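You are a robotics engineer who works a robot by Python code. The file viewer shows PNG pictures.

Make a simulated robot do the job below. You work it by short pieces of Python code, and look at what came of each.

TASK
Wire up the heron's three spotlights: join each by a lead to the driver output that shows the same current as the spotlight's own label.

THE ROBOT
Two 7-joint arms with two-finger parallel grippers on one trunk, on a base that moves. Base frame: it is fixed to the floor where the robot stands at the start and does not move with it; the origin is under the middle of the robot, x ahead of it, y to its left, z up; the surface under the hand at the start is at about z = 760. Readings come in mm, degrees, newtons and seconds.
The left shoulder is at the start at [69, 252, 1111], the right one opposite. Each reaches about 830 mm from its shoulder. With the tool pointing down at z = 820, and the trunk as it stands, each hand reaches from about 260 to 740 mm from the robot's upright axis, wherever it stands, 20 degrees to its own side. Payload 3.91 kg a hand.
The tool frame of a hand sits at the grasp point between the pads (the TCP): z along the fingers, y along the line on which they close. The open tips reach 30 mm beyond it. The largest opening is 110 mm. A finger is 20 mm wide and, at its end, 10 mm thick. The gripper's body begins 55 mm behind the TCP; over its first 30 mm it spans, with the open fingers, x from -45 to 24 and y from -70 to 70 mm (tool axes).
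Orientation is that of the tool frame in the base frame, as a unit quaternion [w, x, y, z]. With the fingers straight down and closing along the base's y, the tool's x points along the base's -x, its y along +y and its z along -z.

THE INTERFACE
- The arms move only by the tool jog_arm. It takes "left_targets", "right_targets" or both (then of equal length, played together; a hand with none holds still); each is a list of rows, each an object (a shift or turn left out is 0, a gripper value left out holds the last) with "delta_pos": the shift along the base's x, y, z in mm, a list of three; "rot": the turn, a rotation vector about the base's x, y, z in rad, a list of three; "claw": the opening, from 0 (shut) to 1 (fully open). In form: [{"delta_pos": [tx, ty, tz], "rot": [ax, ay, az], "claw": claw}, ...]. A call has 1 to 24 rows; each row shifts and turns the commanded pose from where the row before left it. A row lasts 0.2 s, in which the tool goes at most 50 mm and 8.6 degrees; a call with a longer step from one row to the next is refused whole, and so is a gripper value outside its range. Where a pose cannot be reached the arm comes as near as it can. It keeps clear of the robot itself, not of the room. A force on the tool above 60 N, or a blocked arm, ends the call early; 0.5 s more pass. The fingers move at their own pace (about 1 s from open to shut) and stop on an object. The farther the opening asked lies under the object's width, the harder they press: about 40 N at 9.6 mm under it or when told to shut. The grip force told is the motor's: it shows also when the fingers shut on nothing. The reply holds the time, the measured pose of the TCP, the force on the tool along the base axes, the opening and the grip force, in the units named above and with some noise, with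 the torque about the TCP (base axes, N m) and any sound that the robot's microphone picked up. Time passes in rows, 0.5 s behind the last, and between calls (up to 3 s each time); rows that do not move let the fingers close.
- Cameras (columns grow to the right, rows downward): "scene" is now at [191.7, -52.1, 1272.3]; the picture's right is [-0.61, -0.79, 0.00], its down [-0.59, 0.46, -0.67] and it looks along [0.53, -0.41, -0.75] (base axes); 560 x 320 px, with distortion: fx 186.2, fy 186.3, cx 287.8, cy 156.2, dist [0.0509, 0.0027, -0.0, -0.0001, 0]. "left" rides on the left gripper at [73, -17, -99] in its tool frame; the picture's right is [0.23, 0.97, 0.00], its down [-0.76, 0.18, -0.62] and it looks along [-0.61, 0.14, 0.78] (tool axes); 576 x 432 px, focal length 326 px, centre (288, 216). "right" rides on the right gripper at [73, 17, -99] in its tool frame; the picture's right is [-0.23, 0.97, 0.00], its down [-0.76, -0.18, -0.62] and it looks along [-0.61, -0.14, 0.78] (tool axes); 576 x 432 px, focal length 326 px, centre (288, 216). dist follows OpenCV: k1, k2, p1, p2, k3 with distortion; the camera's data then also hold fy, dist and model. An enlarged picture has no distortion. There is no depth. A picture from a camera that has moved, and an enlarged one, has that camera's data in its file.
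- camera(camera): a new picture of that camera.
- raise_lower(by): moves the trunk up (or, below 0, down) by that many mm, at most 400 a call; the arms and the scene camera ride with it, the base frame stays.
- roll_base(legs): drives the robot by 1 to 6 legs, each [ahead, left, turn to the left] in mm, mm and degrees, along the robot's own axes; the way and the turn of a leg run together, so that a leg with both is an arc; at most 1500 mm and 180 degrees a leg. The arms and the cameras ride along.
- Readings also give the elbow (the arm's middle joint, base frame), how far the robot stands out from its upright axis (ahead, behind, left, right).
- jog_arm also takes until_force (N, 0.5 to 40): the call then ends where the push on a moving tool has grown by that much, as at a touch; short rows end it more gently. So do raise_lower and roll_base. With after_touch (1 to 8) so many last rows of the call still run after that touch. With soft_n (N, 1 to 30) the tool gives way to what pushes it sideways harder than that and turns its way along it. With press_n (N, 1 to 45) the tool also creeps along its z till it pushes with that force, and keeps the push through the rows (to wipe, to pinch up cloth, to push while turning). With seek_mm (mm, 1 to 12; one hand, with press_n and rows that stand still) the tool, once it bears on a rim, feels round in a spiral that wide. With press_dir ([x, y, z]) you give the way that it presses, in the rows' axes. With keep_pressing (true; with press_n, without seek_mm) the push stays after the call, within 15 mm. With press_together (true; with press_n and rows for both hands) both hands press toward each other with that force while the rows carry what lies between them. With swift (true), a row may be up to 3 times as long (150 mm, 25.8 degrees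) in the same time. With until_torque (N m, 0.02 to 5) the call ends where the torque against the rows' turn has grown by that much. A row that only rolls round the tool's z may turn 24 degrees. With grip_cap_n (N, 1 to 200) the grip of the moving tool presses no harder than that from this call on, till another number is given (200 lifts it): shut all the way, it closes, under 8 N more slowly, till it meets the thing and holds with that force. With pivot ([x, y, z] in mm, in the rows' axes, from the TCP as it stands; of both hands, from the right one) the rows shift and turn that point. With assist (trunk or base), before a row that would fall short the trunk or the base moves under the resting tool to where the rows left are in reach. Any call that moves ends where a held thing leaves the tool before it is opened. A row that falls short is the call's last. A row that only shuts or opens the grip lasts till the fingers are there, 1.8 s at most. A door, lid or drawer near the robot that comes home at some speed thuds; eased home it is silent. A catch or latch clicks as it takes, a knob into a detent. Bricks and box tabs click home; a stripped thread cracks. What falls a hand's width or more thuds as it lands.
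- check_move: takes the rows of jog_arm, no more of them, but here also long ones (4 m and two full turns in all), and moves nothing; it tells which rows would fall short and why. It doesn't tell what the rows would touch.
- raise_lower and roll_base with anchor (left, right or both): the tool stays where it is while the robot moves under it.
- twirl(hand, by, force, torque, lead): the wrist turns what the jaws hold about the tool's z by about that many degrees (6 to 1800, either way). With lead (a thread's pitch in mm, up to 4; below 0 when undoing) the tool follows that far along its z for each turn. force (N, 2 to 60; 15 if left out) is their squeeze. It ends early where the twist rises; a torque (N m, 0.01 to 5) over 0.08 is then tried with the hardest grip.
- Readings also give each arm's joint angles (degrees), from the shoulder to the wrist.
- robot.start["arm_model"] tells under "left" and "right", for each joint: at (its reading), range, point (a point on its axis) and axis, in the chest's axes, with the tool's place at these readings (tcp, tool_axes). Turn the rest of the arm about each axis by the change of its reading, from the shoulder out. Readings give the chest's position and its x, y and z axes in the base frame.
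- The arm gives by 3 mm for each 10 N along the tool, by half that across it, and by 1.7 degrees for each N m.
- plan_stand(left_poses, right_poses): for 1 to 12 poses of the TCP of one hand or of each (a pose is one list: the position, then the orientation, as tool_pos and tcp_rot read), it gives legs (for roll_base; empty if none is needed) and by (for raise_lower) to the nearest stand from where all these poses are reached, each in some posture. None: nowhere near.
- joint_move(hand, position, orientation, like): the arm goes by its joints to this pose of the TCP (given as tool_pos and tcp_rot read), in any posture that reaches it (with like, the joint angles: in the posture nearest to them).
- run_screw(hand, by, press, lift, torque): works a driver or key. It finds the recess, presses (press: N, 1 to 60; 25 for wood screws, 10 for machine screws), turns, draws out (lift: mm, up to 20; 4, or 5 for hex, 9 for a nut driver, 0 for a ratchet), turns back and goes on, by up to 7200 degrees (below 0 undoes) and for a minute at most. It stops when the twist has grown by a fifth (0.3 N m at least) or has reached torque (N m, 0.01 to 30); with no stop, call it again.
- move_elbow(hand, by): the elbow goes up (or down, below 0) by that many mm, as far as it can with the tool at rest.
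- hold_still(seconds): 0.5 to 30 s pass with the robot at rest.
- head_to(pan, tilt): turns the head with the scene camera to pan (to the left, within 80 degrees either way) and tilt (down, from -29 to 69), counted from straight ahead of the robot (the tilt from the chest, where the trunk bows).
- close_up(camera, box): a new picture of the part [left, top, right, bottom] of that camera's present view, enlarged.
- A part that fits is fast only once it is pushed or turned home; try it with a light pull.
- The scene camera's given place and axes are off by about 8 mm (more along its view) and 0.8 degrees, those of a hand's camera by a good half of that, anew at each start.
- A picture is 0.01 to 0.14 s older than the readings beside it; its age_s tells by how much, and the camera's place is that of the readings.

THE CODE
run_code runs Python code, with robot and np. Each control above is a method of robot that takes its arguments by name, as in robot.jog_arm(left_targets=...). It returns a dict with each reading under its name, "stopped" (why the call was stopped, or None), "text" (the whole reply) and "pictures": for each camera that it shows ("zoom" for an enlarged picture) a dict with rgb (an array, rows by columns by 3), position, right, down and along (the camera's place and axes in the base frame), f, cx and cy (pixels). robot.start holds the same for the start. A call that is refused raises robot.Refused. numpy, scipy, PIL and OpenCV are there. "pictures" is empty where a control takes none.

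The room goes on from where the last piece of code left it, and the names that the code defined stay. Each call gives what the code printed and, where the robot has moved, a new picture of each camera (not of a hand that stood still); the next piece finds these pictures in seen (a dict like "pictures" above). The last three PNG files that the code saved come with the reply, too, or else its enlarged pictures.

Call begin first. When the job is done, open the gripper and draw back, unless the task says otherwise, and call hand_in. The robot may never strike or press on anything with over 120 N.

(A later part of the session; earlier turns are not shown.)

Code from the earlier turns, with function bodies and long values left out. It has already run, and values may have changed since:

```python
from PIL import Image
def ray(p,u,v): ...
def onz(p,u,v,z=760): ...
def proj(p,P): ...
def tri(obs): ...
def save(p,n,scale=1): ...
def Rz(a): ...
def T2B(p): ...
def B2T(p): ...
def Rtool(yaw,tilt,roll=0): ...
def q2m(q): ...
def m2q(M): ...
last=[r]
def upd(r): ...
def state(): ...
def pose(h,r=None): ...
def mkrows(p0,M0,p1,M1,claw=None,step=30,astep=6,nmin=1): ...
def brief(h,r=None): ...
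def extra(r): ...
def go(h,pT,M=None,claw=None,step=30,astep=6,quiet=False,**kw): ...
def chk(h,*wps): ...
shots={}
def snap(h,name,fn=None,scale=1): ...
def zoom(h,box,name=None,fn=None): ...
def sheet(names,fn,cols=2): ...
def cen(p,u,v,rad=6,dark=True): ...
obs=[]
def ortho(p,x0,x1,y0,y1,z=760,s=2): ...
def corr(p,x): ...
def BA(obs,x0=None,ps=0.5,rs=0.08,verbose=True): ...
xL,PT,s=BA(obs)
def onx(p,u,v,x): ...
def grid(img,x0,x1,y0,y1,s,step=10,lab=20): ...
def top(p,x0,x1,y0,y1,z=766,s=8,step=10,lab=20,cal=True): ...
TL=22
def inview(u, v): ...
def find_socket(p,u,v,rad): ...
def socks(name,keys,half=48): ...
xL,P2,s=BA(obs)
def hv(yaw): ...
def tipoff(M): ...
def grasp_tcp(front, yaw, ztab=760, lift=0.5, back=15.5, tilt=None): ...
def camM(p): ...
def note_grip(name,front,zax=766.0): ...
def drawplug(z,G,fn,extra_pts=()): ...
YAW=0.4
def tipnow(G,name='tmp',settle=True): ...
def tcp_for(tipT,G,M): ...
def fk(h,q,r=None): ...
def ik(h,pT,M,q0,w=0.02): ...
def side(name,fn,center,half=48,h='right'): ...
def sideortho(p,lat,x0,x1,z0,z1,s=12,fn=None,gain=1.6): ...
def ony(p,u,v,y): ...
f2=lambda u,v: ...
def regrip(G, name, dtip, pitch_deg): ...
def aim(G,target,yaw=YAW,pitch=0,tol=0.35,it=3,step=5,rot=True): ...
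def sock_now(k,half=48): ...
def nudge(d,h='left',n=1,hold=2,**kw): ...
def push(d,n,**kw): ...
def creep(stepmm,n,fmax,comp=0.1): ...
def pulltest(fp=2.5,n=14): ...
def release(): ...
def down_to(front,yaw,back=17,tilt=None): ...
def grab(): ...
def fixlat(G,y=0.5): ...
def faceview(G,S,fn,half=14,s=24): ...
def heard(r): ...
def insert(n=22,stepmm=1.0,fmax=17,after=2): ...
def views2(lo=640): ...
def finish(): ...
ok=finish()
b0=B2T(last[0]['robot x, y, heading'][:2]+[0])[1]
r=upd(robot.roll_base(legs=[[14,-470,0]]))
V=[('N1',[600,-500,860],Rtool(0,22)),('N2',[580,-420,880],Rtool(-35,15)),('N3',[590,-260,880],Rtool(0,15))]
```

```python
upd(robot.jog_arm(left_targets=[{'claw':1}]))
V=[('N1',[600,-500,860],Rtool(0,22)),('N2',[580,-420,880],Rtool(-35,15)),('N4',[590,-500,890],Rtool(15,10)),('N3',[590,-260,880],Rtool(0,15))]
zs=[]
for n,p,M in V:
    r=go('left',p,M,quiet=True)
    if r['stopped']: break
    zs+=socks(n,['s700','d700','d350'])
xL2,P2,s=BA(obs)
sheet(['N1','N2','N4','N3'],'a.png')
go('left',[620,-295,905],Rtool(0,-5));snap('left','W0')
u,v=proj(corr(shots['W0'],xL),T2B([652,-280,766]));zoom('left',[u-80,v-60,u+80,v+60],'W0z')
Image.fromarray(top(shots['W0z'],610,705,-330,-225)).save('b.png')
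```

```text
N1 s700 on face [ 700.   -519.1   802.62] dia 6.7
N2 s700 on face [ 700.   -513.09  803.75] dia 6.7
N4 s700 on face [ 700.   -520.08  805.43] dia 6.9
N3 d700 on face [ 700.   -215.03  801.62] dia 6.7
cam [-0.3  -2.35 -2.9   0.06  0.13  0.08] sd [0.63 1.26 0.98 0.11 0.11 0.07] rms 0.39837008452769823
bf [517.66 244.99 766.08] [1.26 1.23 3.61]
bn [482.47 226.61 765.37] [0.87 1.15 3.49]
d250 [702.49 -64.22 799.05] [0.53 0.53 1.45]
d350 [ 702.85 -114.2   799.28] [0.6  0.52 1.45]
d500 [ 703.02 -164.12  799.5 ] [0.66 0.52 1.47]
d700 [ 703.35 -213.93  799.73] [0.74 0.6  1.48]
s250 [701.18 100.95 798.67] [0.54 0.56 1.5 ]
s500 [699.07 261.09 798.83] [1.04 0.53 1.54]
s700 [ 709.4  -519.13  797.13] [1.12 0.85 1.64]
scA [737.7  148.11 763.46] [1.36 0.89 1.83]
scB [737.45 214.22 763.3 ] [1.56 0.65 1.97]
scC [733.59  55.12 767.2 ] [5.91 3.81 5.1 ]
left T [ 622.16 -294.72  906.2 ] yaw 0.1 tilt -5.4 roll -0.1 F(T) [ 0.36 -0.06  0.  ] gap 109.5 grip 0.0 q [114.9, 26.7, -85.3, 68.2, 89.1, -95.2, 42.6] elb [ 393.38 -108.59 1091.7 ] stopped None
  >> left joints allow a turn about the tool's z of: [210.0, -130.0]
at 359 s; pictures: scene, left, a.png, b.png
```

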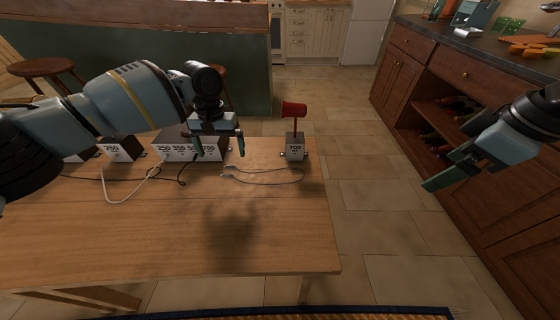

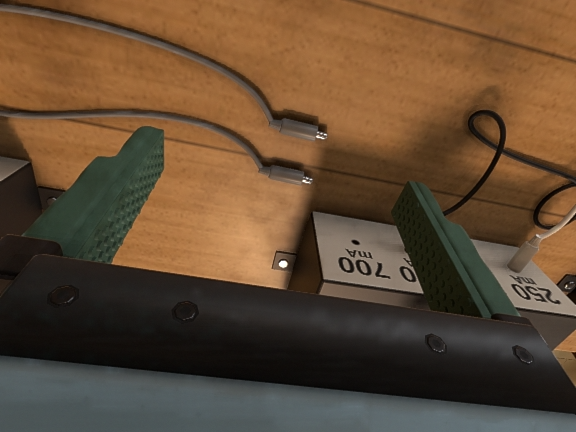

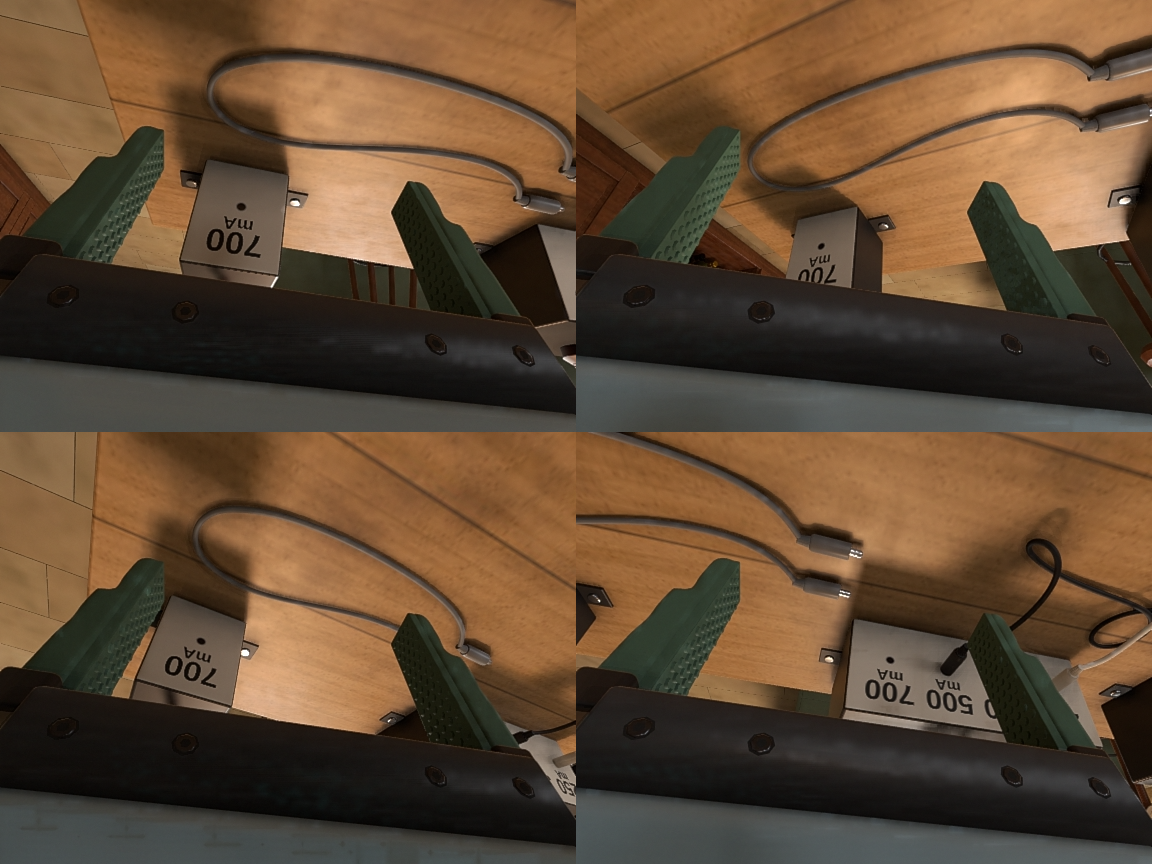

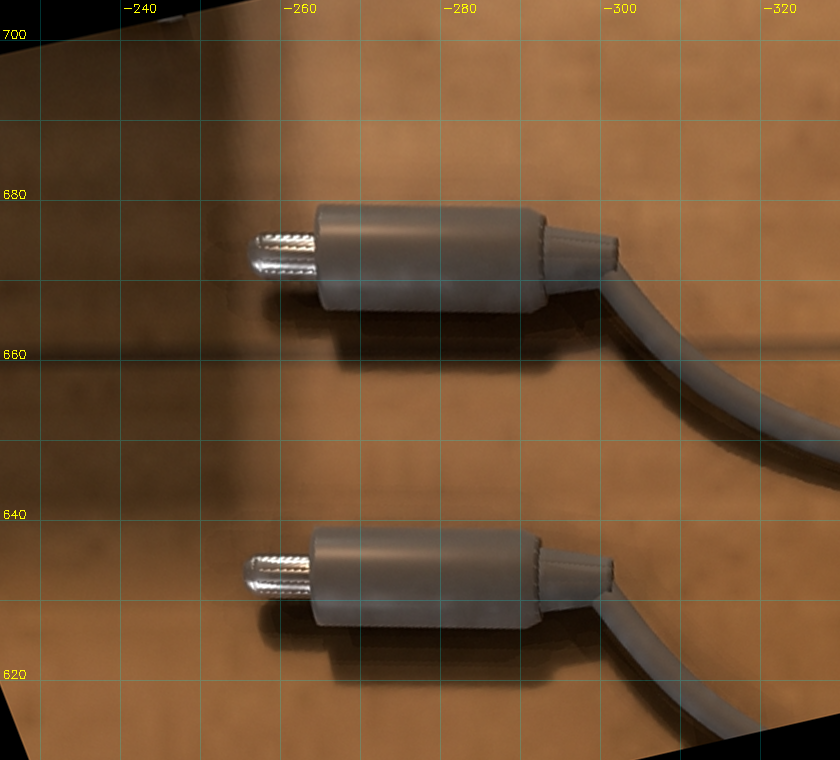

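```python
PT['s700']=np.array([706.5,-519.1,798.8]);PT['d700']=P2['d700']
fr,yw=[633.0,-264.3],89.2
g,M=grasp_tcp(fr,yw,back=17)
chk('left',([600,-300,890],Rtool(45,15)),(g+[0,0,70],M),(g,M))
go('left',[600,-300,890],Rtool(45,15),claw=0.27,quiet=True)
go('left',g+[0,0,60],M,claw=0.27,step=15)
z=down_to(fr,yw);save(z,'a.png')
```

```text
every row is in reach
left T [ 634.4  -290.48  851.7 ] yaw 88.9 tilt 21.9 roll 0.1 F(T) [0.63 0.06 0.  ] gap 30.1 grip 0.1 q [111.3, 18.0, -91.0, 64.2, 69.8, -99.5, 136.0] elb [ 404.26 -157.38 1063.3 ] stopped None
  >> left joints allow a turn about the tool's z of: [310.0, -40.0]
err [ 1.02 -0.26 -3.94]
left T [ 632.71 -293.09  790.8 ] yaw 89.0 tilt 22.3 roll 0.0 F(T) [ 1.13 -0.81  0.  ] gap 30.1 grip 0.0 q [106.2, 15.6, -93.7, 59.2, 67.2, -93.6, 135.9] elb [ 402.49 -169.88 1035.3 ] stopped None
stopped in row 10 (left hand): the force on the tool changed by as much as was asked; the commanded pose now lies on the row's line, as far along as the tool got err [-0.11  0.56  1.26]
at 369 s; pictures: scene, left, a.png
```

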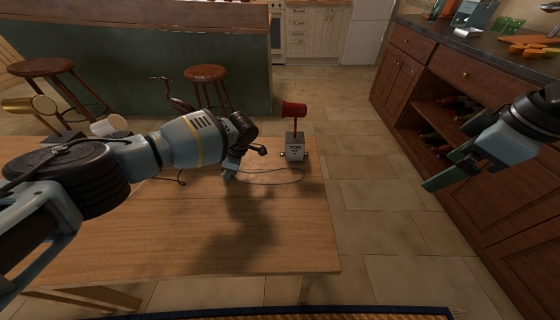

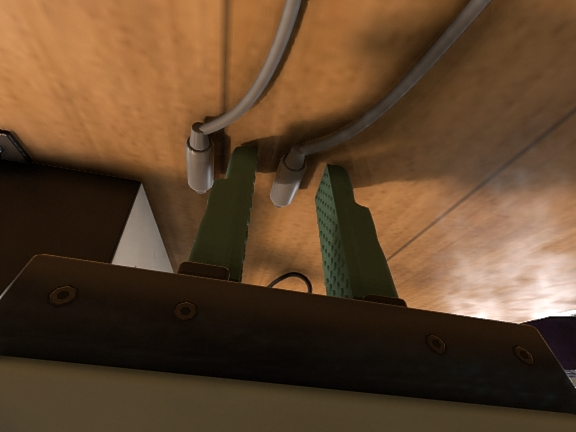

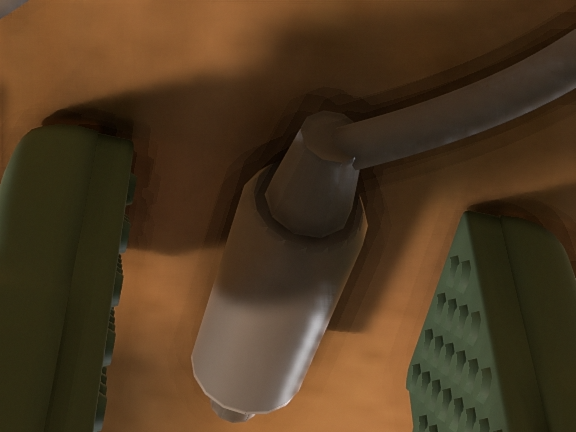

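```python
grab()
GR=fixlat(note_grip('G3',fr))
drawplug(shots['G3z'],GR,'a.png')
p=B2T(pose('left')[0])
go('left',p+[0,0,35],step=10,quiet=True)
go('left',[585,-270,845],Rtool(50,TL),step=10,astep=4,quiet=True)
go('left',[590,-225,845],Rtool(YAW,TL),step=10,astep=4)
S_=PT['d700'];Mi=Rtool(YAW,22.3)
go('left',tcp_for(S_+[-22,0,4],GR,Mi),Mi,step=8,astep=3)
zoom('scene',[150,120,330,230],None,'c.png')
snap('left','tmp');drawplug(zoom('left',[230,125,350,215]),GR,'b.png')
chk('right',([520,-560,980],Rtool(70,20)),([570,-420,940],Rtool(80,25)),([605,-390,865],Rtool(85,30)))
```

```text
left T [ 632.67 -293.    790.8 ] yaw 89.1 tilt 22.3 roll -0.0 F(T) [-0.05 -0.13 -0.2 ] gap 10.8 grip 39.6 q [106.2, 15.6, -93.7, 59.2, 67.2, -93.6, 135.9] elb [ 402.49 -169.88 1035.3 ] stopped None
{'tip_tool': array([-25.47,  -0.  ,  37.25]), 'ax_tool': array([-0.93,  0.  ,  0.38]), 'tip_cam': array([ -5.67,  -4.23, 171.32]), 'ax_cam': array([-0.21,  0.47,  0.86])}
left T [ 590.14 -226.23  845.6 ] yaw 0.3 tilt 21.9 roll 0.0 F(T) [-0.25  0.32  0.  ] gap 10.8 grip 39.7 q [113.4, 49.3, -97.8, 102.4, 64.2, -67.5, 61.1] elb [ 321.16    3.21 1079.7 ] stopped None
  >> left joints allow a turn about the tool's z of: [240.0, -120.0]
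left T [ 643.42 -213.89  829.3 ] yaw 0.5 tilt 22.2 roll 0.1 F(T) [ 0.12 -0.27 -0.6 ] gap 10.8 grip 40.2 q [111.8, 43.9, -97.6, 87.7, 67.1, -62.6, 52.6] elb [ 340.68  -21.71 1073.9 ] stopped None
  >> left joints allow a turn about the tool's z of: [230.0, -120.0]
every row is in reach
at 380 s; pictures: scene, left, a.png, c.png, b.png
```

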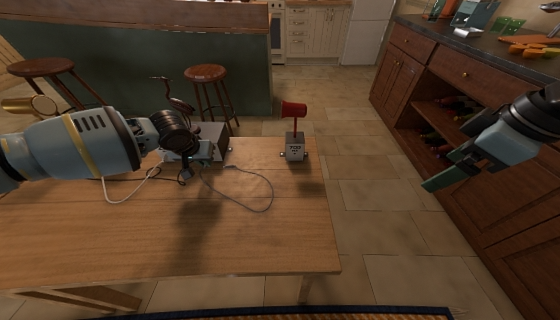

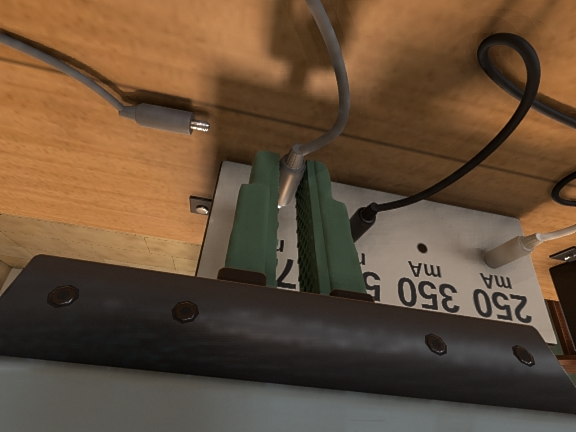

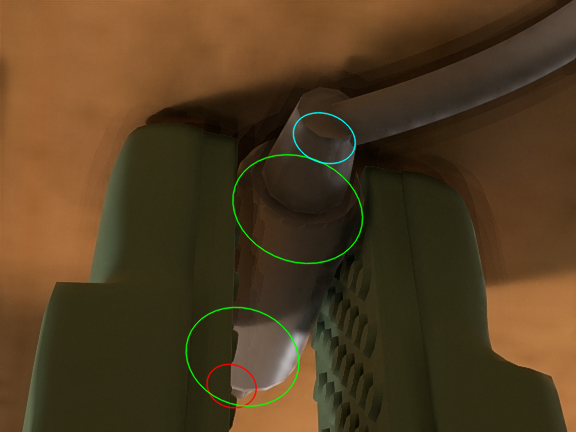

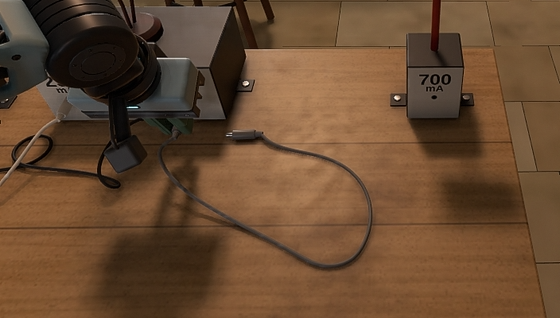

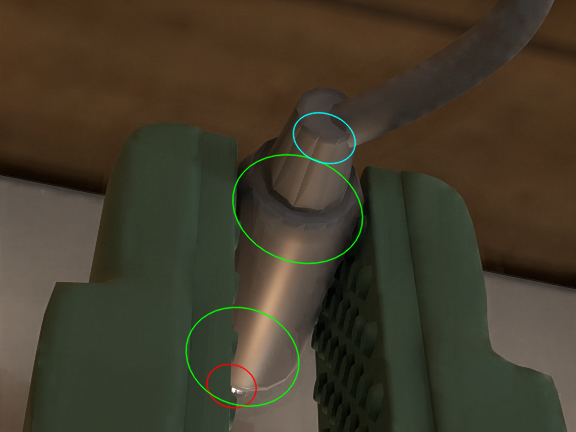

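```python
go('left',tcp_for(S_+[-10,0,0.8],GR,Mi),Mi,step=5,astep=3)
go('right',[500,-560,980],Rtool(70,20),quiet=True)
go('right',[560,-420,940],Rtool(80,25),quiet=True)
go('right',[600,-395,865],Rtool(85,30),step=20)
views2()
```

```text
left T [ 658.02 -214.72  826.  ] yaw 0.5 tilt 22.3 roll 0.3 F(T) [ 0.24 -0.55  0.5 ] gap 10.8 grip 39.9 q [111.3, 41.8, -97.1, 83.6, 68.0, -62.1, 50.4] elb [ 347.31  -30.69 1071.  ] stopped None
  >> left joints allow a turn about the tool's z of: [220.0, -130.0]
right T [ 598.69 -393.95  865.  ] yaw 84.9 tilt 30.2 roll 0.1 F(T) [-0.52 -0.56  0.4 ] gap 110.1 grip 0.0 q [100.6, 2.9, -72.8, 62.5, 81.8, -69.1, -32.3] elb [ 393.1  -724.33 1013.6 ] stopped None
  >> right joints allow a turn about the tool's z of: [210.0, -140.0]
tip-socket [-9.06  0.53  0.31] ax [1.   0.01 0.  ]
left T [ 657.72 -214.53  825.9 ] yaw 0.5 tilt 22.3 roll 0.3 F(T) [ 0.45 -0.02  0.  ] gap 10.8 grip 40.5 q [112.0, 41.8, -98.1, 83.7, 68.4, -61.6, 50.7] elb [ 351.46  -28.95 1071.3 ] stopped None
at 387 s; pictures: scene, right, left, b.png, a.png
```

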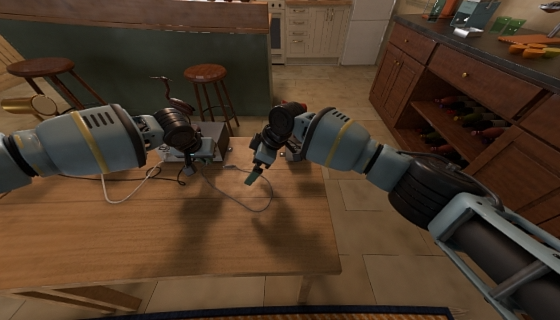

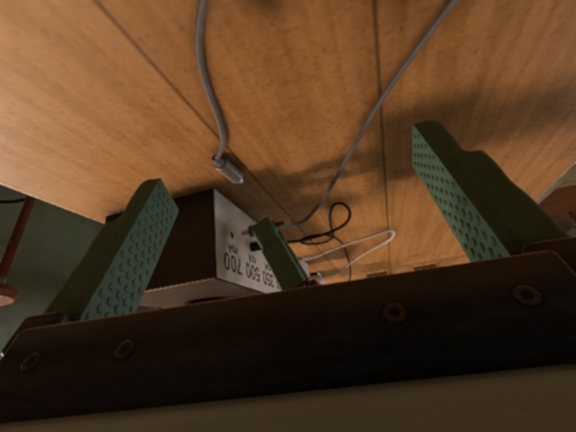

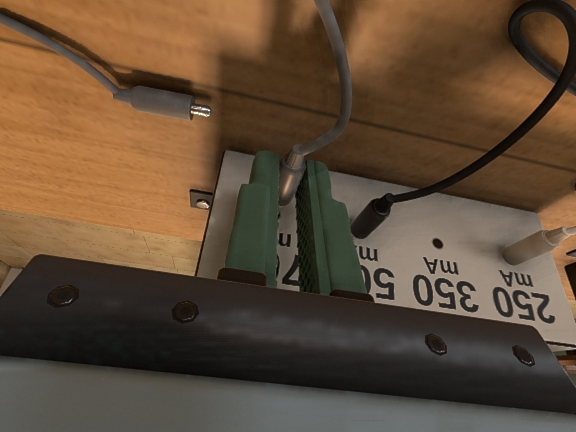

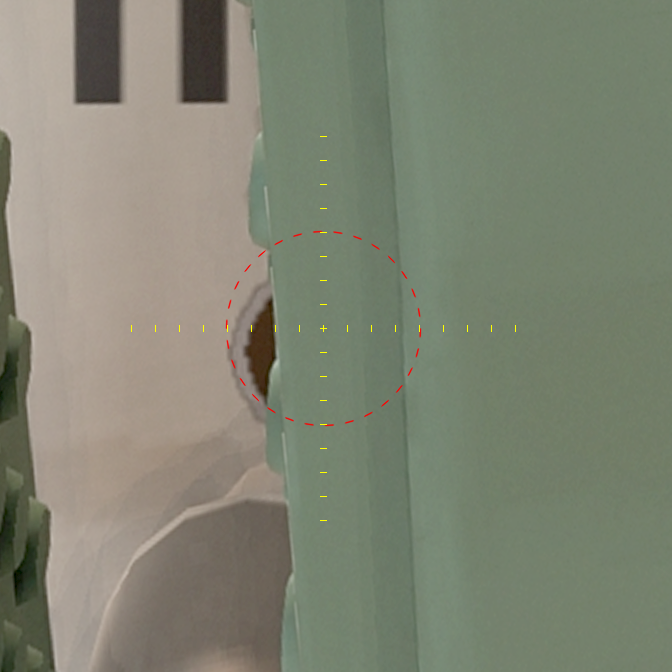

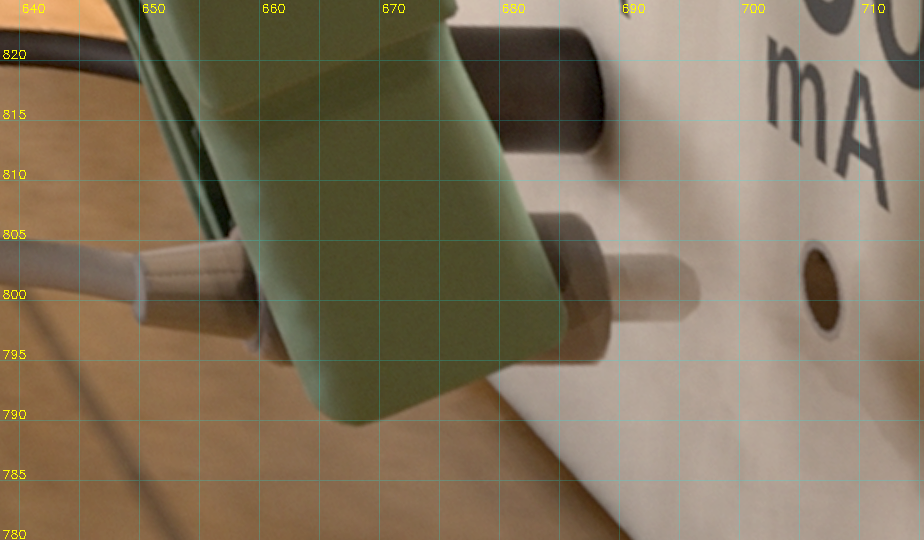

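```python
nudge([7.5,0,-0.1],n=4,hold=3)
views2()
```

```text
tip-socket [-1.27  0.12  0.87] ax [1.   0.01 0.  ]
left T [ 664.51 -214.79  825.9 ] yaw 0.5 tilt 22.3 roll 0.3 F(T) [ 0.45 -0.02 -0.3 ] gap 10.8 grip 40.1 q [111.8, 40.7, -97.8, 81.6, 69.0, -61.5, 49.5] elb [ 351.42  -33.78 1071.4 ] stopped None
at 389 s; pictures: scene, left, b.png, a.png
```

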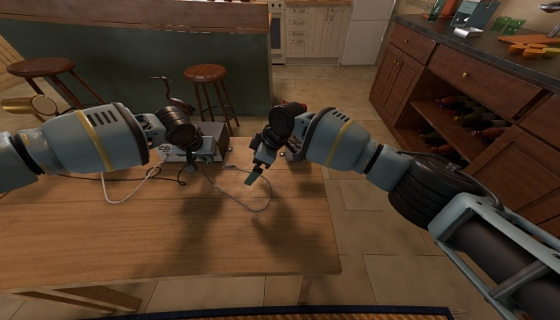

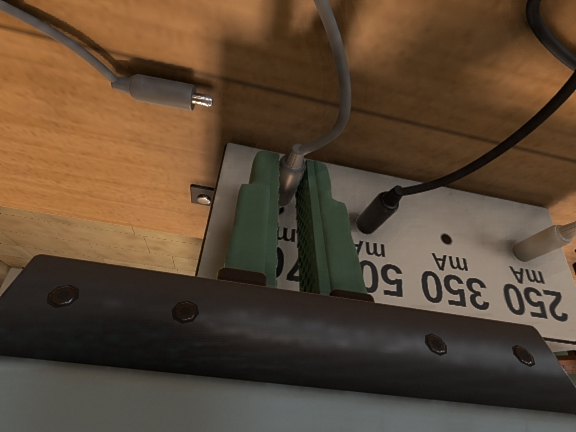

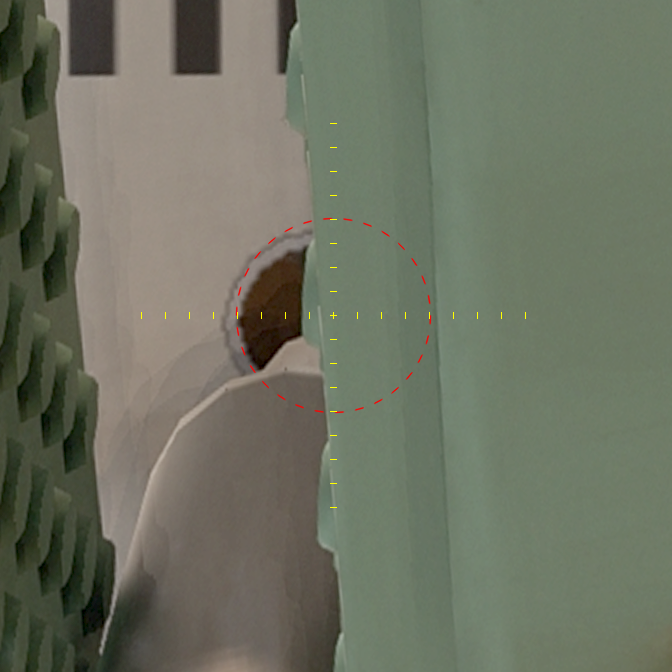

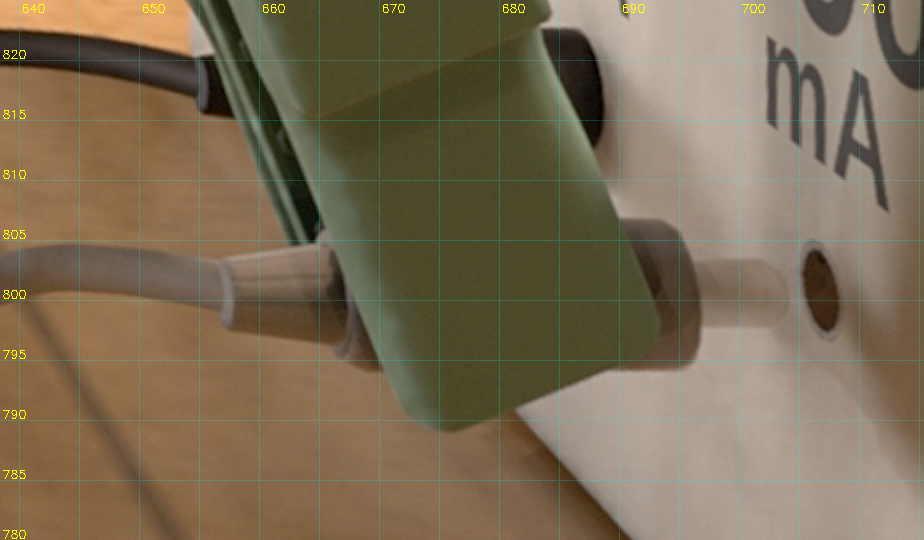

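```python
nudge([1.0,0.5,0.1],hold=2)
insert(n=9,fmax=5)
views2()
```

```text
[ 667.22 -216.21  825.1 ] [-0.3   0.3  -0.02]  
[ 668.39 -214.16  825.8 ] [-0.39 -0.15 -0.16]  
[ 670.34 -214.6   825.9 ] [-1.04 -0.05 -0.15]  
[ 668.26 -214.11  825.3 ] [-1.4   0.13 -0.4 ]  
[ 670.42 -213.8   825.5 ] [-3.55 -0.38 -0.13]  
[ 670.95 -214.    825.5 ] [-4.51  0.72  0.15]  
[ 671.26 -213.97  825.  ] [-5.28 -0.15 -0.08]  
tip-socket [3.91 0.6  0.81] ax [ 1.    0.01 -0.  ]
left T [ 671.26 -213.97  825.  ] yaw 0.6 tilt 22.0 roll 0.2 F(T) [-5.37  0.02  0.6 ] gap 10.8 grip 40.8 q [111.7, 39.7, -97.4, 79.2, 69.9, -61.5, 47.8] elb [ 354.99  -42.05 1076.2 ] stopped None
at 396 s; pictures: scene, left, b.png, a.png
```

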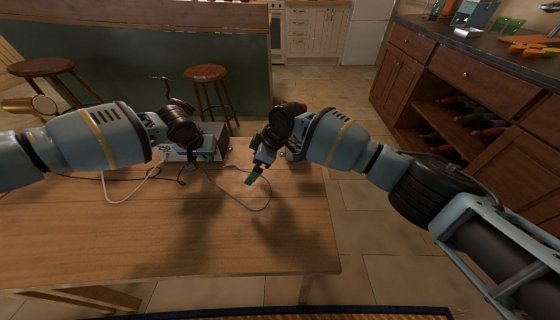

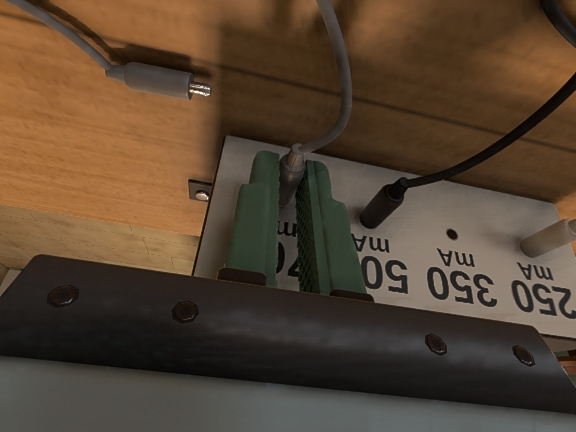

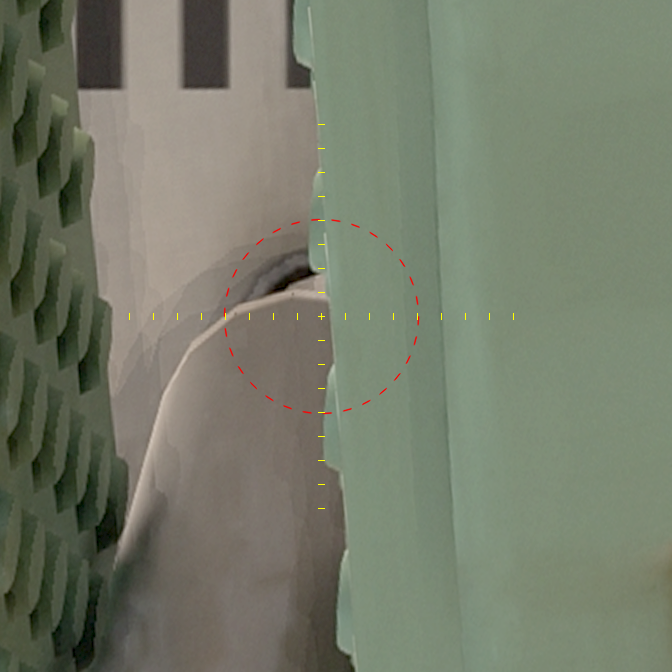

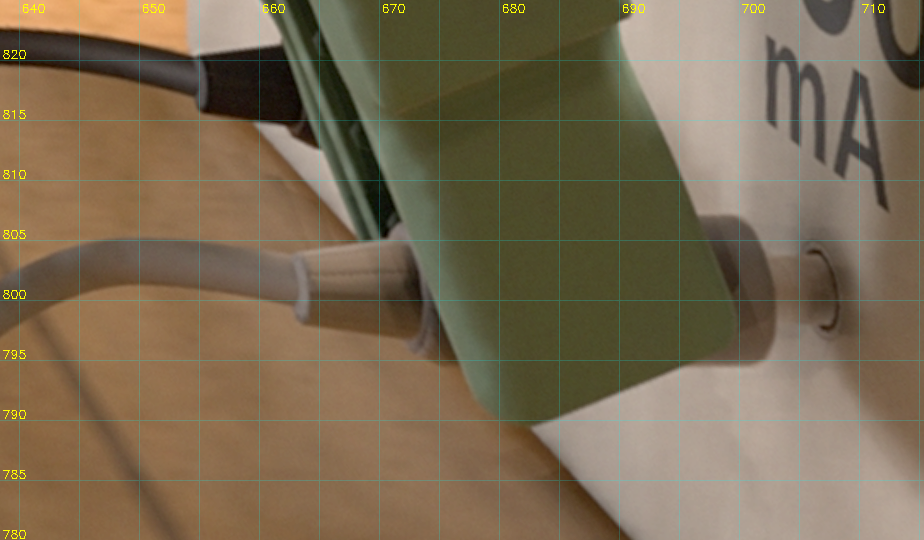

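```python
ok=finish()
if ok:
    go('right',[540,-440,950],Rtool(80,25),quiet=True)
    go('right',[480,-740,990],Rtool(70,20))
    go('left',[620,-295,905],Rtool(0,-5),claw=0.8);snap('left','W0')
    u,v=proj(corr(shots['W0'],xL),T2B([672,-280,766]));zoom('left',[u-64,v-48,u+64,v+48],'W0z')
    Image.fromarray(top(shots['W0z'],635,705,-330,-225)).save('b.png')
    zoom('scene',[150,120,330,230],None,'c.png')
```

```text
[ 671.27 -214.73  826.4 ] [-5.68  0.14 -0.02]  
[ 671.72 -214.75  826.4 ] [-7.37  0.64  0.43]  
[ 671.94 -214.76  826.6 ] [-9.15  0.07  0.96]  
[ 672.17 -214.77  826.7 ] [-10.02   0.48  -0.47]  
[ 673.84 -214.36  826.2 ] [-11.07   0.61  -0.44]  
[ 676.05 -215.13  825.1 ] [-9.11  0.66  0.53]  
[ 675.87 -214.    826.1 ] [-9.07  0.89  0.44]  
[ 677.46 -214.61  825.7 ] [-9.12 -0.04 -0.26]  ['heard: snap']
[ 678.85 -213.55  825.9 ] [-10.24  -0.55   0.68]  
snapped True
[ 678.85 -213.55  825.9 ] [-10.27  -0.82   0.75] 
[ 678.8  -213.68  825.8 ] [-7.93  0.33  0.57] 
[ 678.8  -213.68  825.8 ] [-8.02  0.62  0.57] 
[ 678.8  -213.68  825.7 ] [-5.53  0.4   0.43] 
[ 678.71 -213.72  825.6 ] [-3.87  0.63  0.17] 
[ 678.67 -213.63  825.6 ] [-0.72 -0.19 -0.28] 
[ 678.57 -213.67  825.5 ] [ 2.08 -0.28 -0.43] 
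F [-2.33 -1.05  0.27]
left T [ 679.08 -214.32  825.  ] yaw 0.6 tilt 22.2 roll 0.2 F(T) [-0.02 -0.45 -0.6 ] gap 28.6 grip 0.1 q [111.3, 38.8, -96.7, 77.1, 70.2, -61.3, 46.4] elb [ 359.45  -43.46 1068.9 ] stopped None
  >> left joints allow a turn about the tool's z of: [220.0, -130.0]
left T [ 630.   -212.75  895.7 ] yaw 0.5 tilt 22.2 roll 0.0 F(T) [-0.39  0.38 -0.3 ] gap 28.6 grip 0.1 q [117.6, 47.1, -95.1, 94.1, 71.0, -70.0, 52.7] elb [ 332.43   -8.09 1104.  ] stopped None
  >> left joints allow a turn about the tool's z of: [230.0, -120.0]
right T [ 478.82 -740.35  989.  ] yaw 69.8 tilt 20.1 roll 0.1 F(T) [ 0.36 -1.05 -0.9 ] gap 110.1 grip 0.0 q [104.4, 61.0, -61.7, 114.9, 96.5, -87.8, -17.8] elb [  248.38 -1010.    1076.6 ] stopped None
  >> right joints allow a turn about the tool's z of: [190.0, -150.0]
left T [ 618.8  -296.77  906.1 ] yaw -0.0 tilt -4.9 roll -0.1 F(T) [-0.03  1.3  -0.7 ] gap 88.3 grip 0.1 q [119.4, 27.1, -93.5, 69.7, 94.9, -90.5, 43.5] elb [ 391.54 -106.67 1111.2 ] stopped None
  >> left joints allow a turn about the tool's z of: [210.0, -130.0]
at 419 s; pictures: scene, right, left, a.png, b.png, c.png
```

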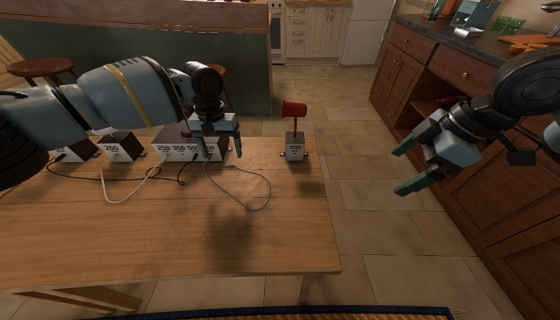

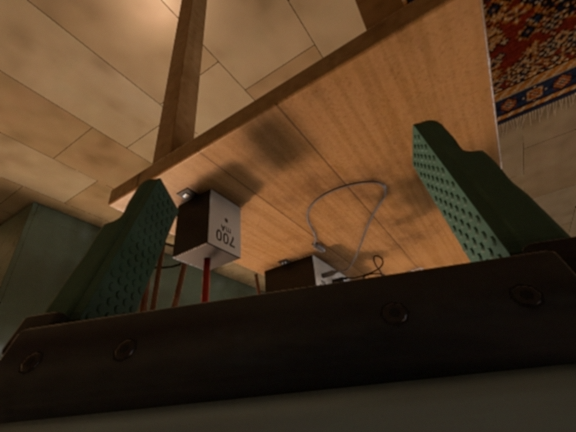

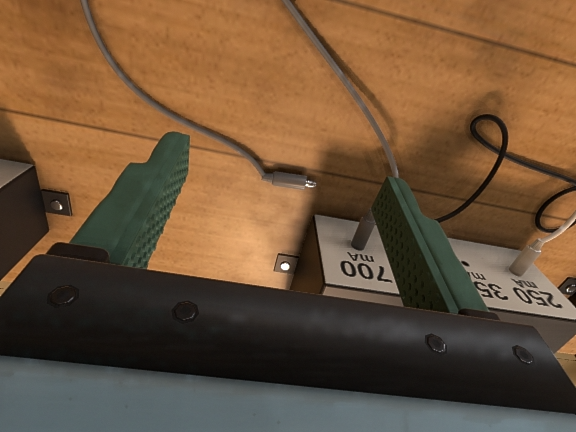

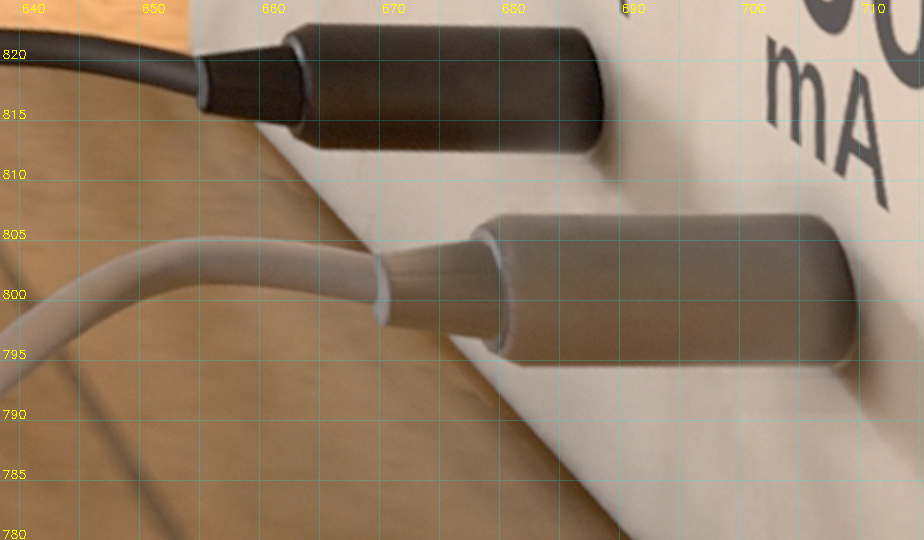

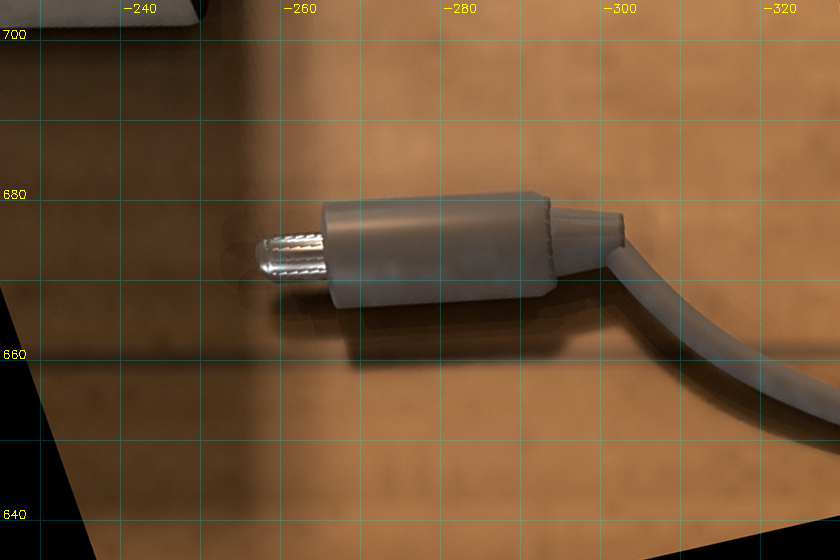

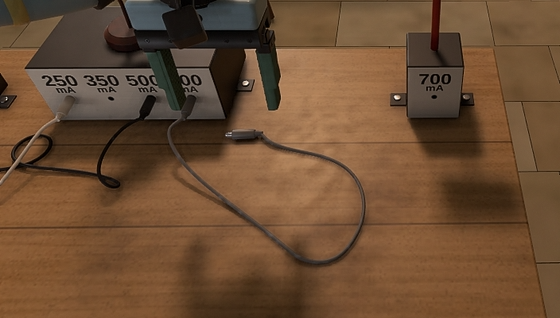

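```python
fr,yw=[673.1,-265.7],93.0
g,M=grasp_tcp(fr,yw,back=17)
chk('left',([610,-305,895],Rtool(50,15)),(g+[0,-10,80],M),(g,M))
go('left',[610,-305,895],Rtool(50,15),claw=0.27,quiet=True)
go('left',[630,-305,880],M,claw=0.27,quiet=True)
go('left',g+[0,-5,60],M,claw=0.27,step=12)
z=down_to(fr,yw);save(z,'a.png')
```

```text
every row is in reach
left T [ 675.94 -299.46  849.7 ] yaw 92.9 tilt 22.3 roll 0.1 F(T) [ 0.14  0.17 -0.9 ] gap 29.1 grip 0.1 q [114.8, 6.3, -100.7, 39.9, 78.5, -93.4, 128.3] elb [ 411.56 -222.21 1079.2 ] stopped None
  >> left joints allow a turn about the tool's z of: [300.0, -40.0]
err [ 0.31 -0.15 -4.84]
left T [ 674.58 -293.94  791.5 ] yaw 93.3 tilt 21.6 roll 0.1 F(T) [-0.3  -0.79  0.  ] gap 29.1 grip 0.0 q [109.1, 4.0, -102.8, 33.5, 78.0, -87.1, 126.9] elb [ 405.92 -238.3  1047.5 ] stopped None
stopped in row 11 (left hand): the force on the tool changed by as much as was asked; the commanded pose now lies on the row's line, as far along as the tool got err [0.   0.04 0.56]
at 431 s; pictures: scene, left, a.png
```

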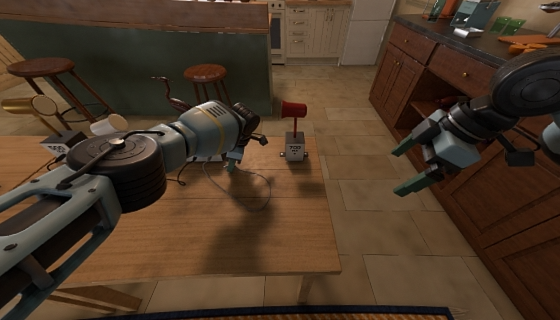

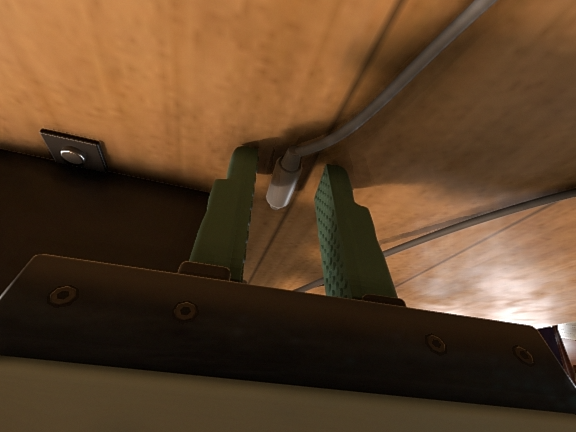

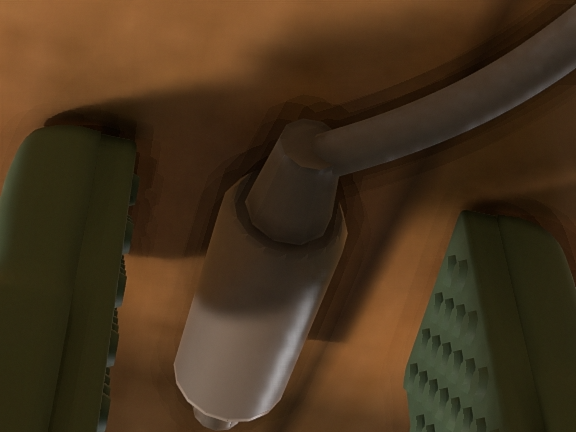

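```python
grab()
GR=fixlat(note_grip('G3',fr))
drawplug(shots['G3z'],GR,'a.png')
p=B2T(pose('left')[0])
go('left',p+[-5,-8,35],step=10,quiet=True)
go('left',[650,-360,845],Rtool(45,TL),step=10,astep=4,quiet=True)
go('left',[635,-440,845],Rtool(5,TL),step=10,astep=4,quiet=True)
go('left',[630,-519,838],Rtool(YAW,TL),step=10,astep=4)
S_=PT['s700'];Mi=Rtool(YAW,22.0)
go('left',tcp_for(S_+[-22,0,2],GR,Mi),Mi,step=8,astep=3)
zoom('scene',[170,120,350,230],None,'c.png')
snap('left','tmp');drawplug(zoom('left',[230,125,350,215]),GR,'b.png')
chk('right',([560,-720,940],Rtool(80,25)),([610,-700,865],Rtool(85,30)))
```

```text
left T [ 674.63 -293.81  791.5 ] yaw 93.3 tilt 21.6 roll 0.1 F(T) [ 0.44 -0.24 -0.6 ] gap 10.6 grip 39.5 q [109.1, 4.0, -102.8, 33.5, 78.0, -87.1, 126.9] elb [ 405.92 -238.3  1047.5 ] stopped None
{'tip_tool': array([-25.17,  -0.  ,  37.41]), 'ax_tool': array([-0.93,  0.  ,  0.37]), 'tip_cam': array([ -6.52,  -5.07, 171.17]), 'ax_cam': array([-0.21,  0.48,  0.85])}
left T [ 628.44 -520.27  837.1 ] yaw 0.6 tilt 21.8 roll 0.0 F(T) [-0.1   0.72 -0.5 ] gap 10.6 grip 40.2 q [115.9, 0.7, -103.0, 66.1, 71.0, -69.3, 73.4] elb [ 410.27 -255.19 1085.5 ] stopped None
  >> left joints allow a turn about the tool's z of: [240.0, -100.0]
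left T [ 649.9  -519.04  826.7 ] yaw 0.1 tilt 22.2 roll -0.0 F(T) [ 0.14 -0.81  0.  ] gap 10.6 grip 39.6 q [114.1, -1.8, -103.6, 58.4, 71.8, -66.5, 68.4] elb [ 407.58 -273.25 1075.7 ] stopped None
  >> left joints allow a turn about the tool's z of: [240.0, -110.0]
every row is in reach
at 443 s; pictures: scene, left, a.png, c.png, b.png
```

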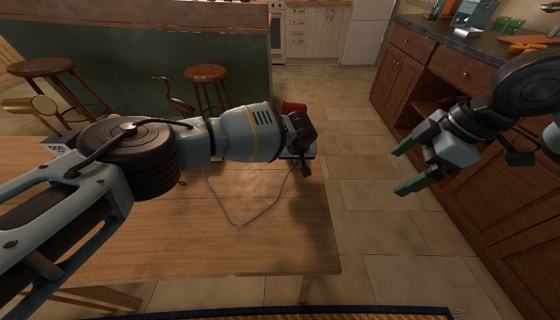

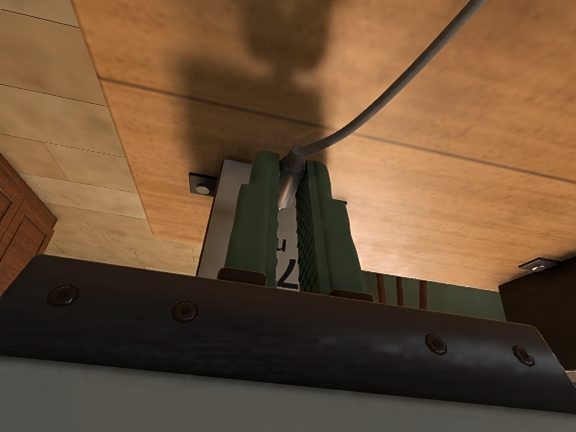

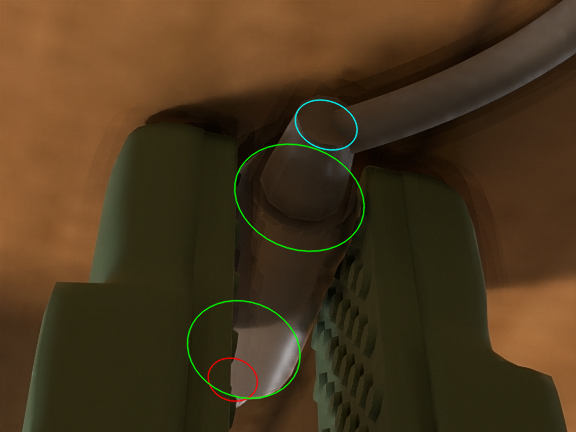

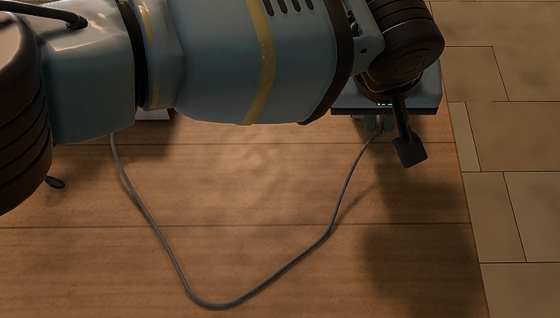

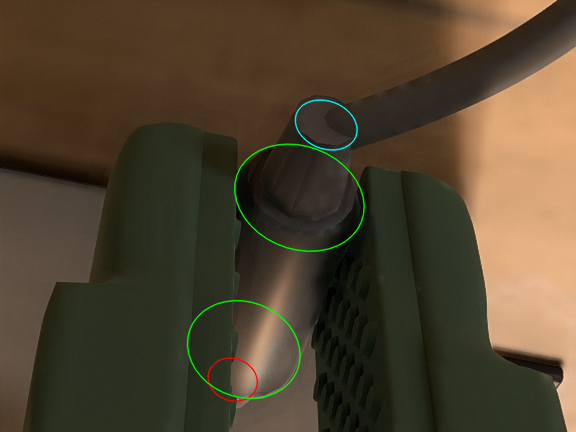

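```python
go('right',[560,-720,940],Rtool(80,25),quiet=True)
go('right',[610,-700,865],Rtool(85,30),step=20)
state()
go('left',tcp_for(S_+[-10,0,0.5],GR,Mi),Mi,step=5,astep=3)
views2()
```

```text
right T [ 607.6  -700.86  866.7 ] yaw 84.8 tilt 29.9 roll 0.1 F(T) [ 0.41  1.06 -0.3 ] gap 110.1 grip 0.0 q [95.7, 40.5, -65.0, 77.5, 95.1, -77.4, -55.3] elb [ 320.74 -929.61 1016.3 ] stopped None
  >> right joints allow a turn about the tool's z of: [230.0, -110.0]
left T [ 659.66 -519.07  824.5 ] yaw 0.1 tilt 22.2 roll -0.1 F(T) [ 0.3  -0.19  0.5 ] gap 10.6 grip 39.7 q [113.6, -2.8, -103.1, 55.1, 72.3, -66.1, 66.1] elb [ 410.26 -278.29 1072.2 ] stopped None
  >> left joints allow a turn about the tool's z of: [240.0, -110.0]
tip-socket [-12.39   0.07   0.17] ax [1.   0.   0.01]
left T [ 659.51 -519.24  824.5 ] yaw 0.2 tilt 22.2 roll -0.0 F(T) [-0.61  0.39 -0.7 ] gap 10.6 grip 40.3 q [113.6, -2.9, -103.1, 55.2, 72.2, -66.1, 66.2] elb [ 408.16 -278.24 1071.8 ] stopped None
at 448 s; pictures: scene, right, left, b.png, a.png
```

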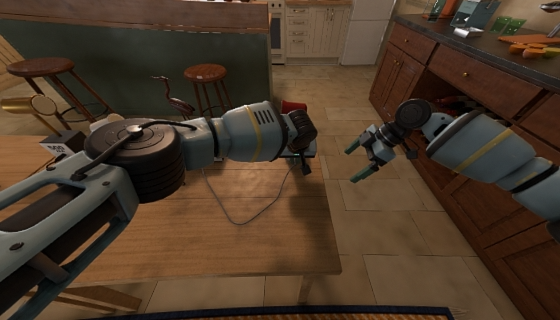

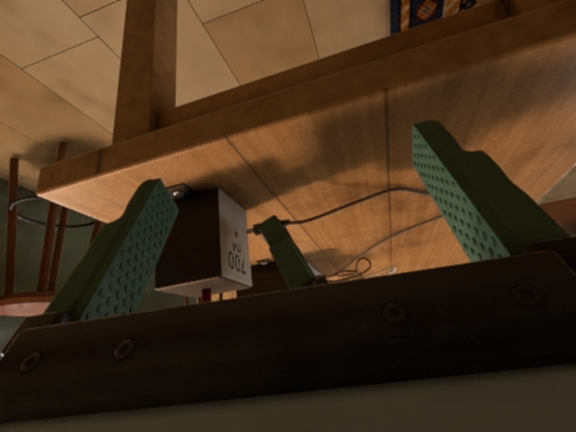

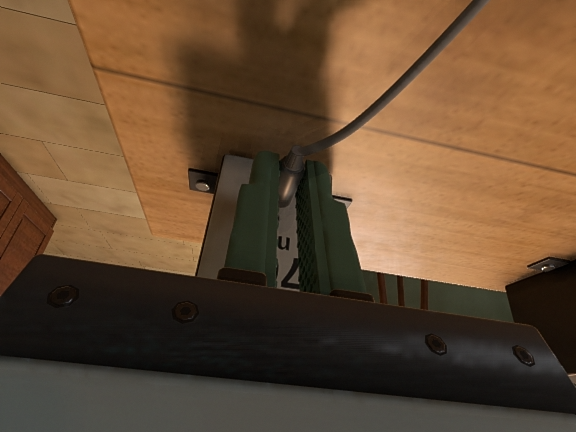

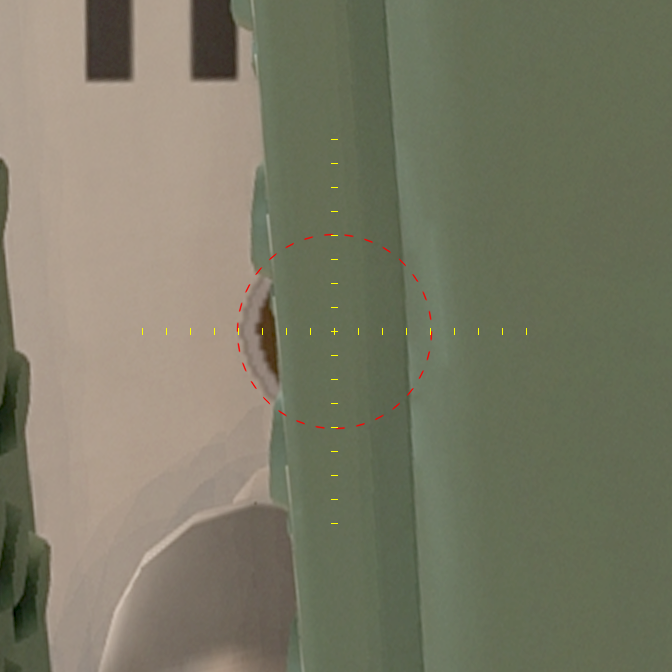

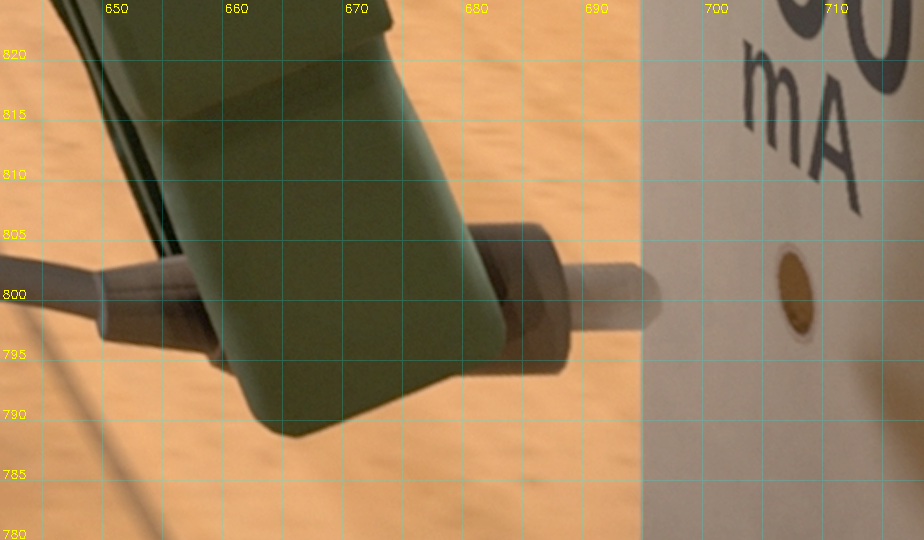

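```python
nudge([8.5,0,0.2],n=4,hold=3)
views2()
```

```text
tip-socket [-3.08  0.15  0.44] ax [1.   0.   0.01]
left T [ 666.96 -519.98  825.4 ] yaw 0.2 tilt 22.2 roll -0.0 F(T) [ 0.04 -0.09  0.4 ] gap 10.6 grip 40.5 q [113.2, -4.1, -102.6, 51.6, 72.7, -65.8, 63.7] elb [ 404.83 -283.55 1070.9 ] stopped None
at 450 s; pictures: scene, left, b.png, a.png
```

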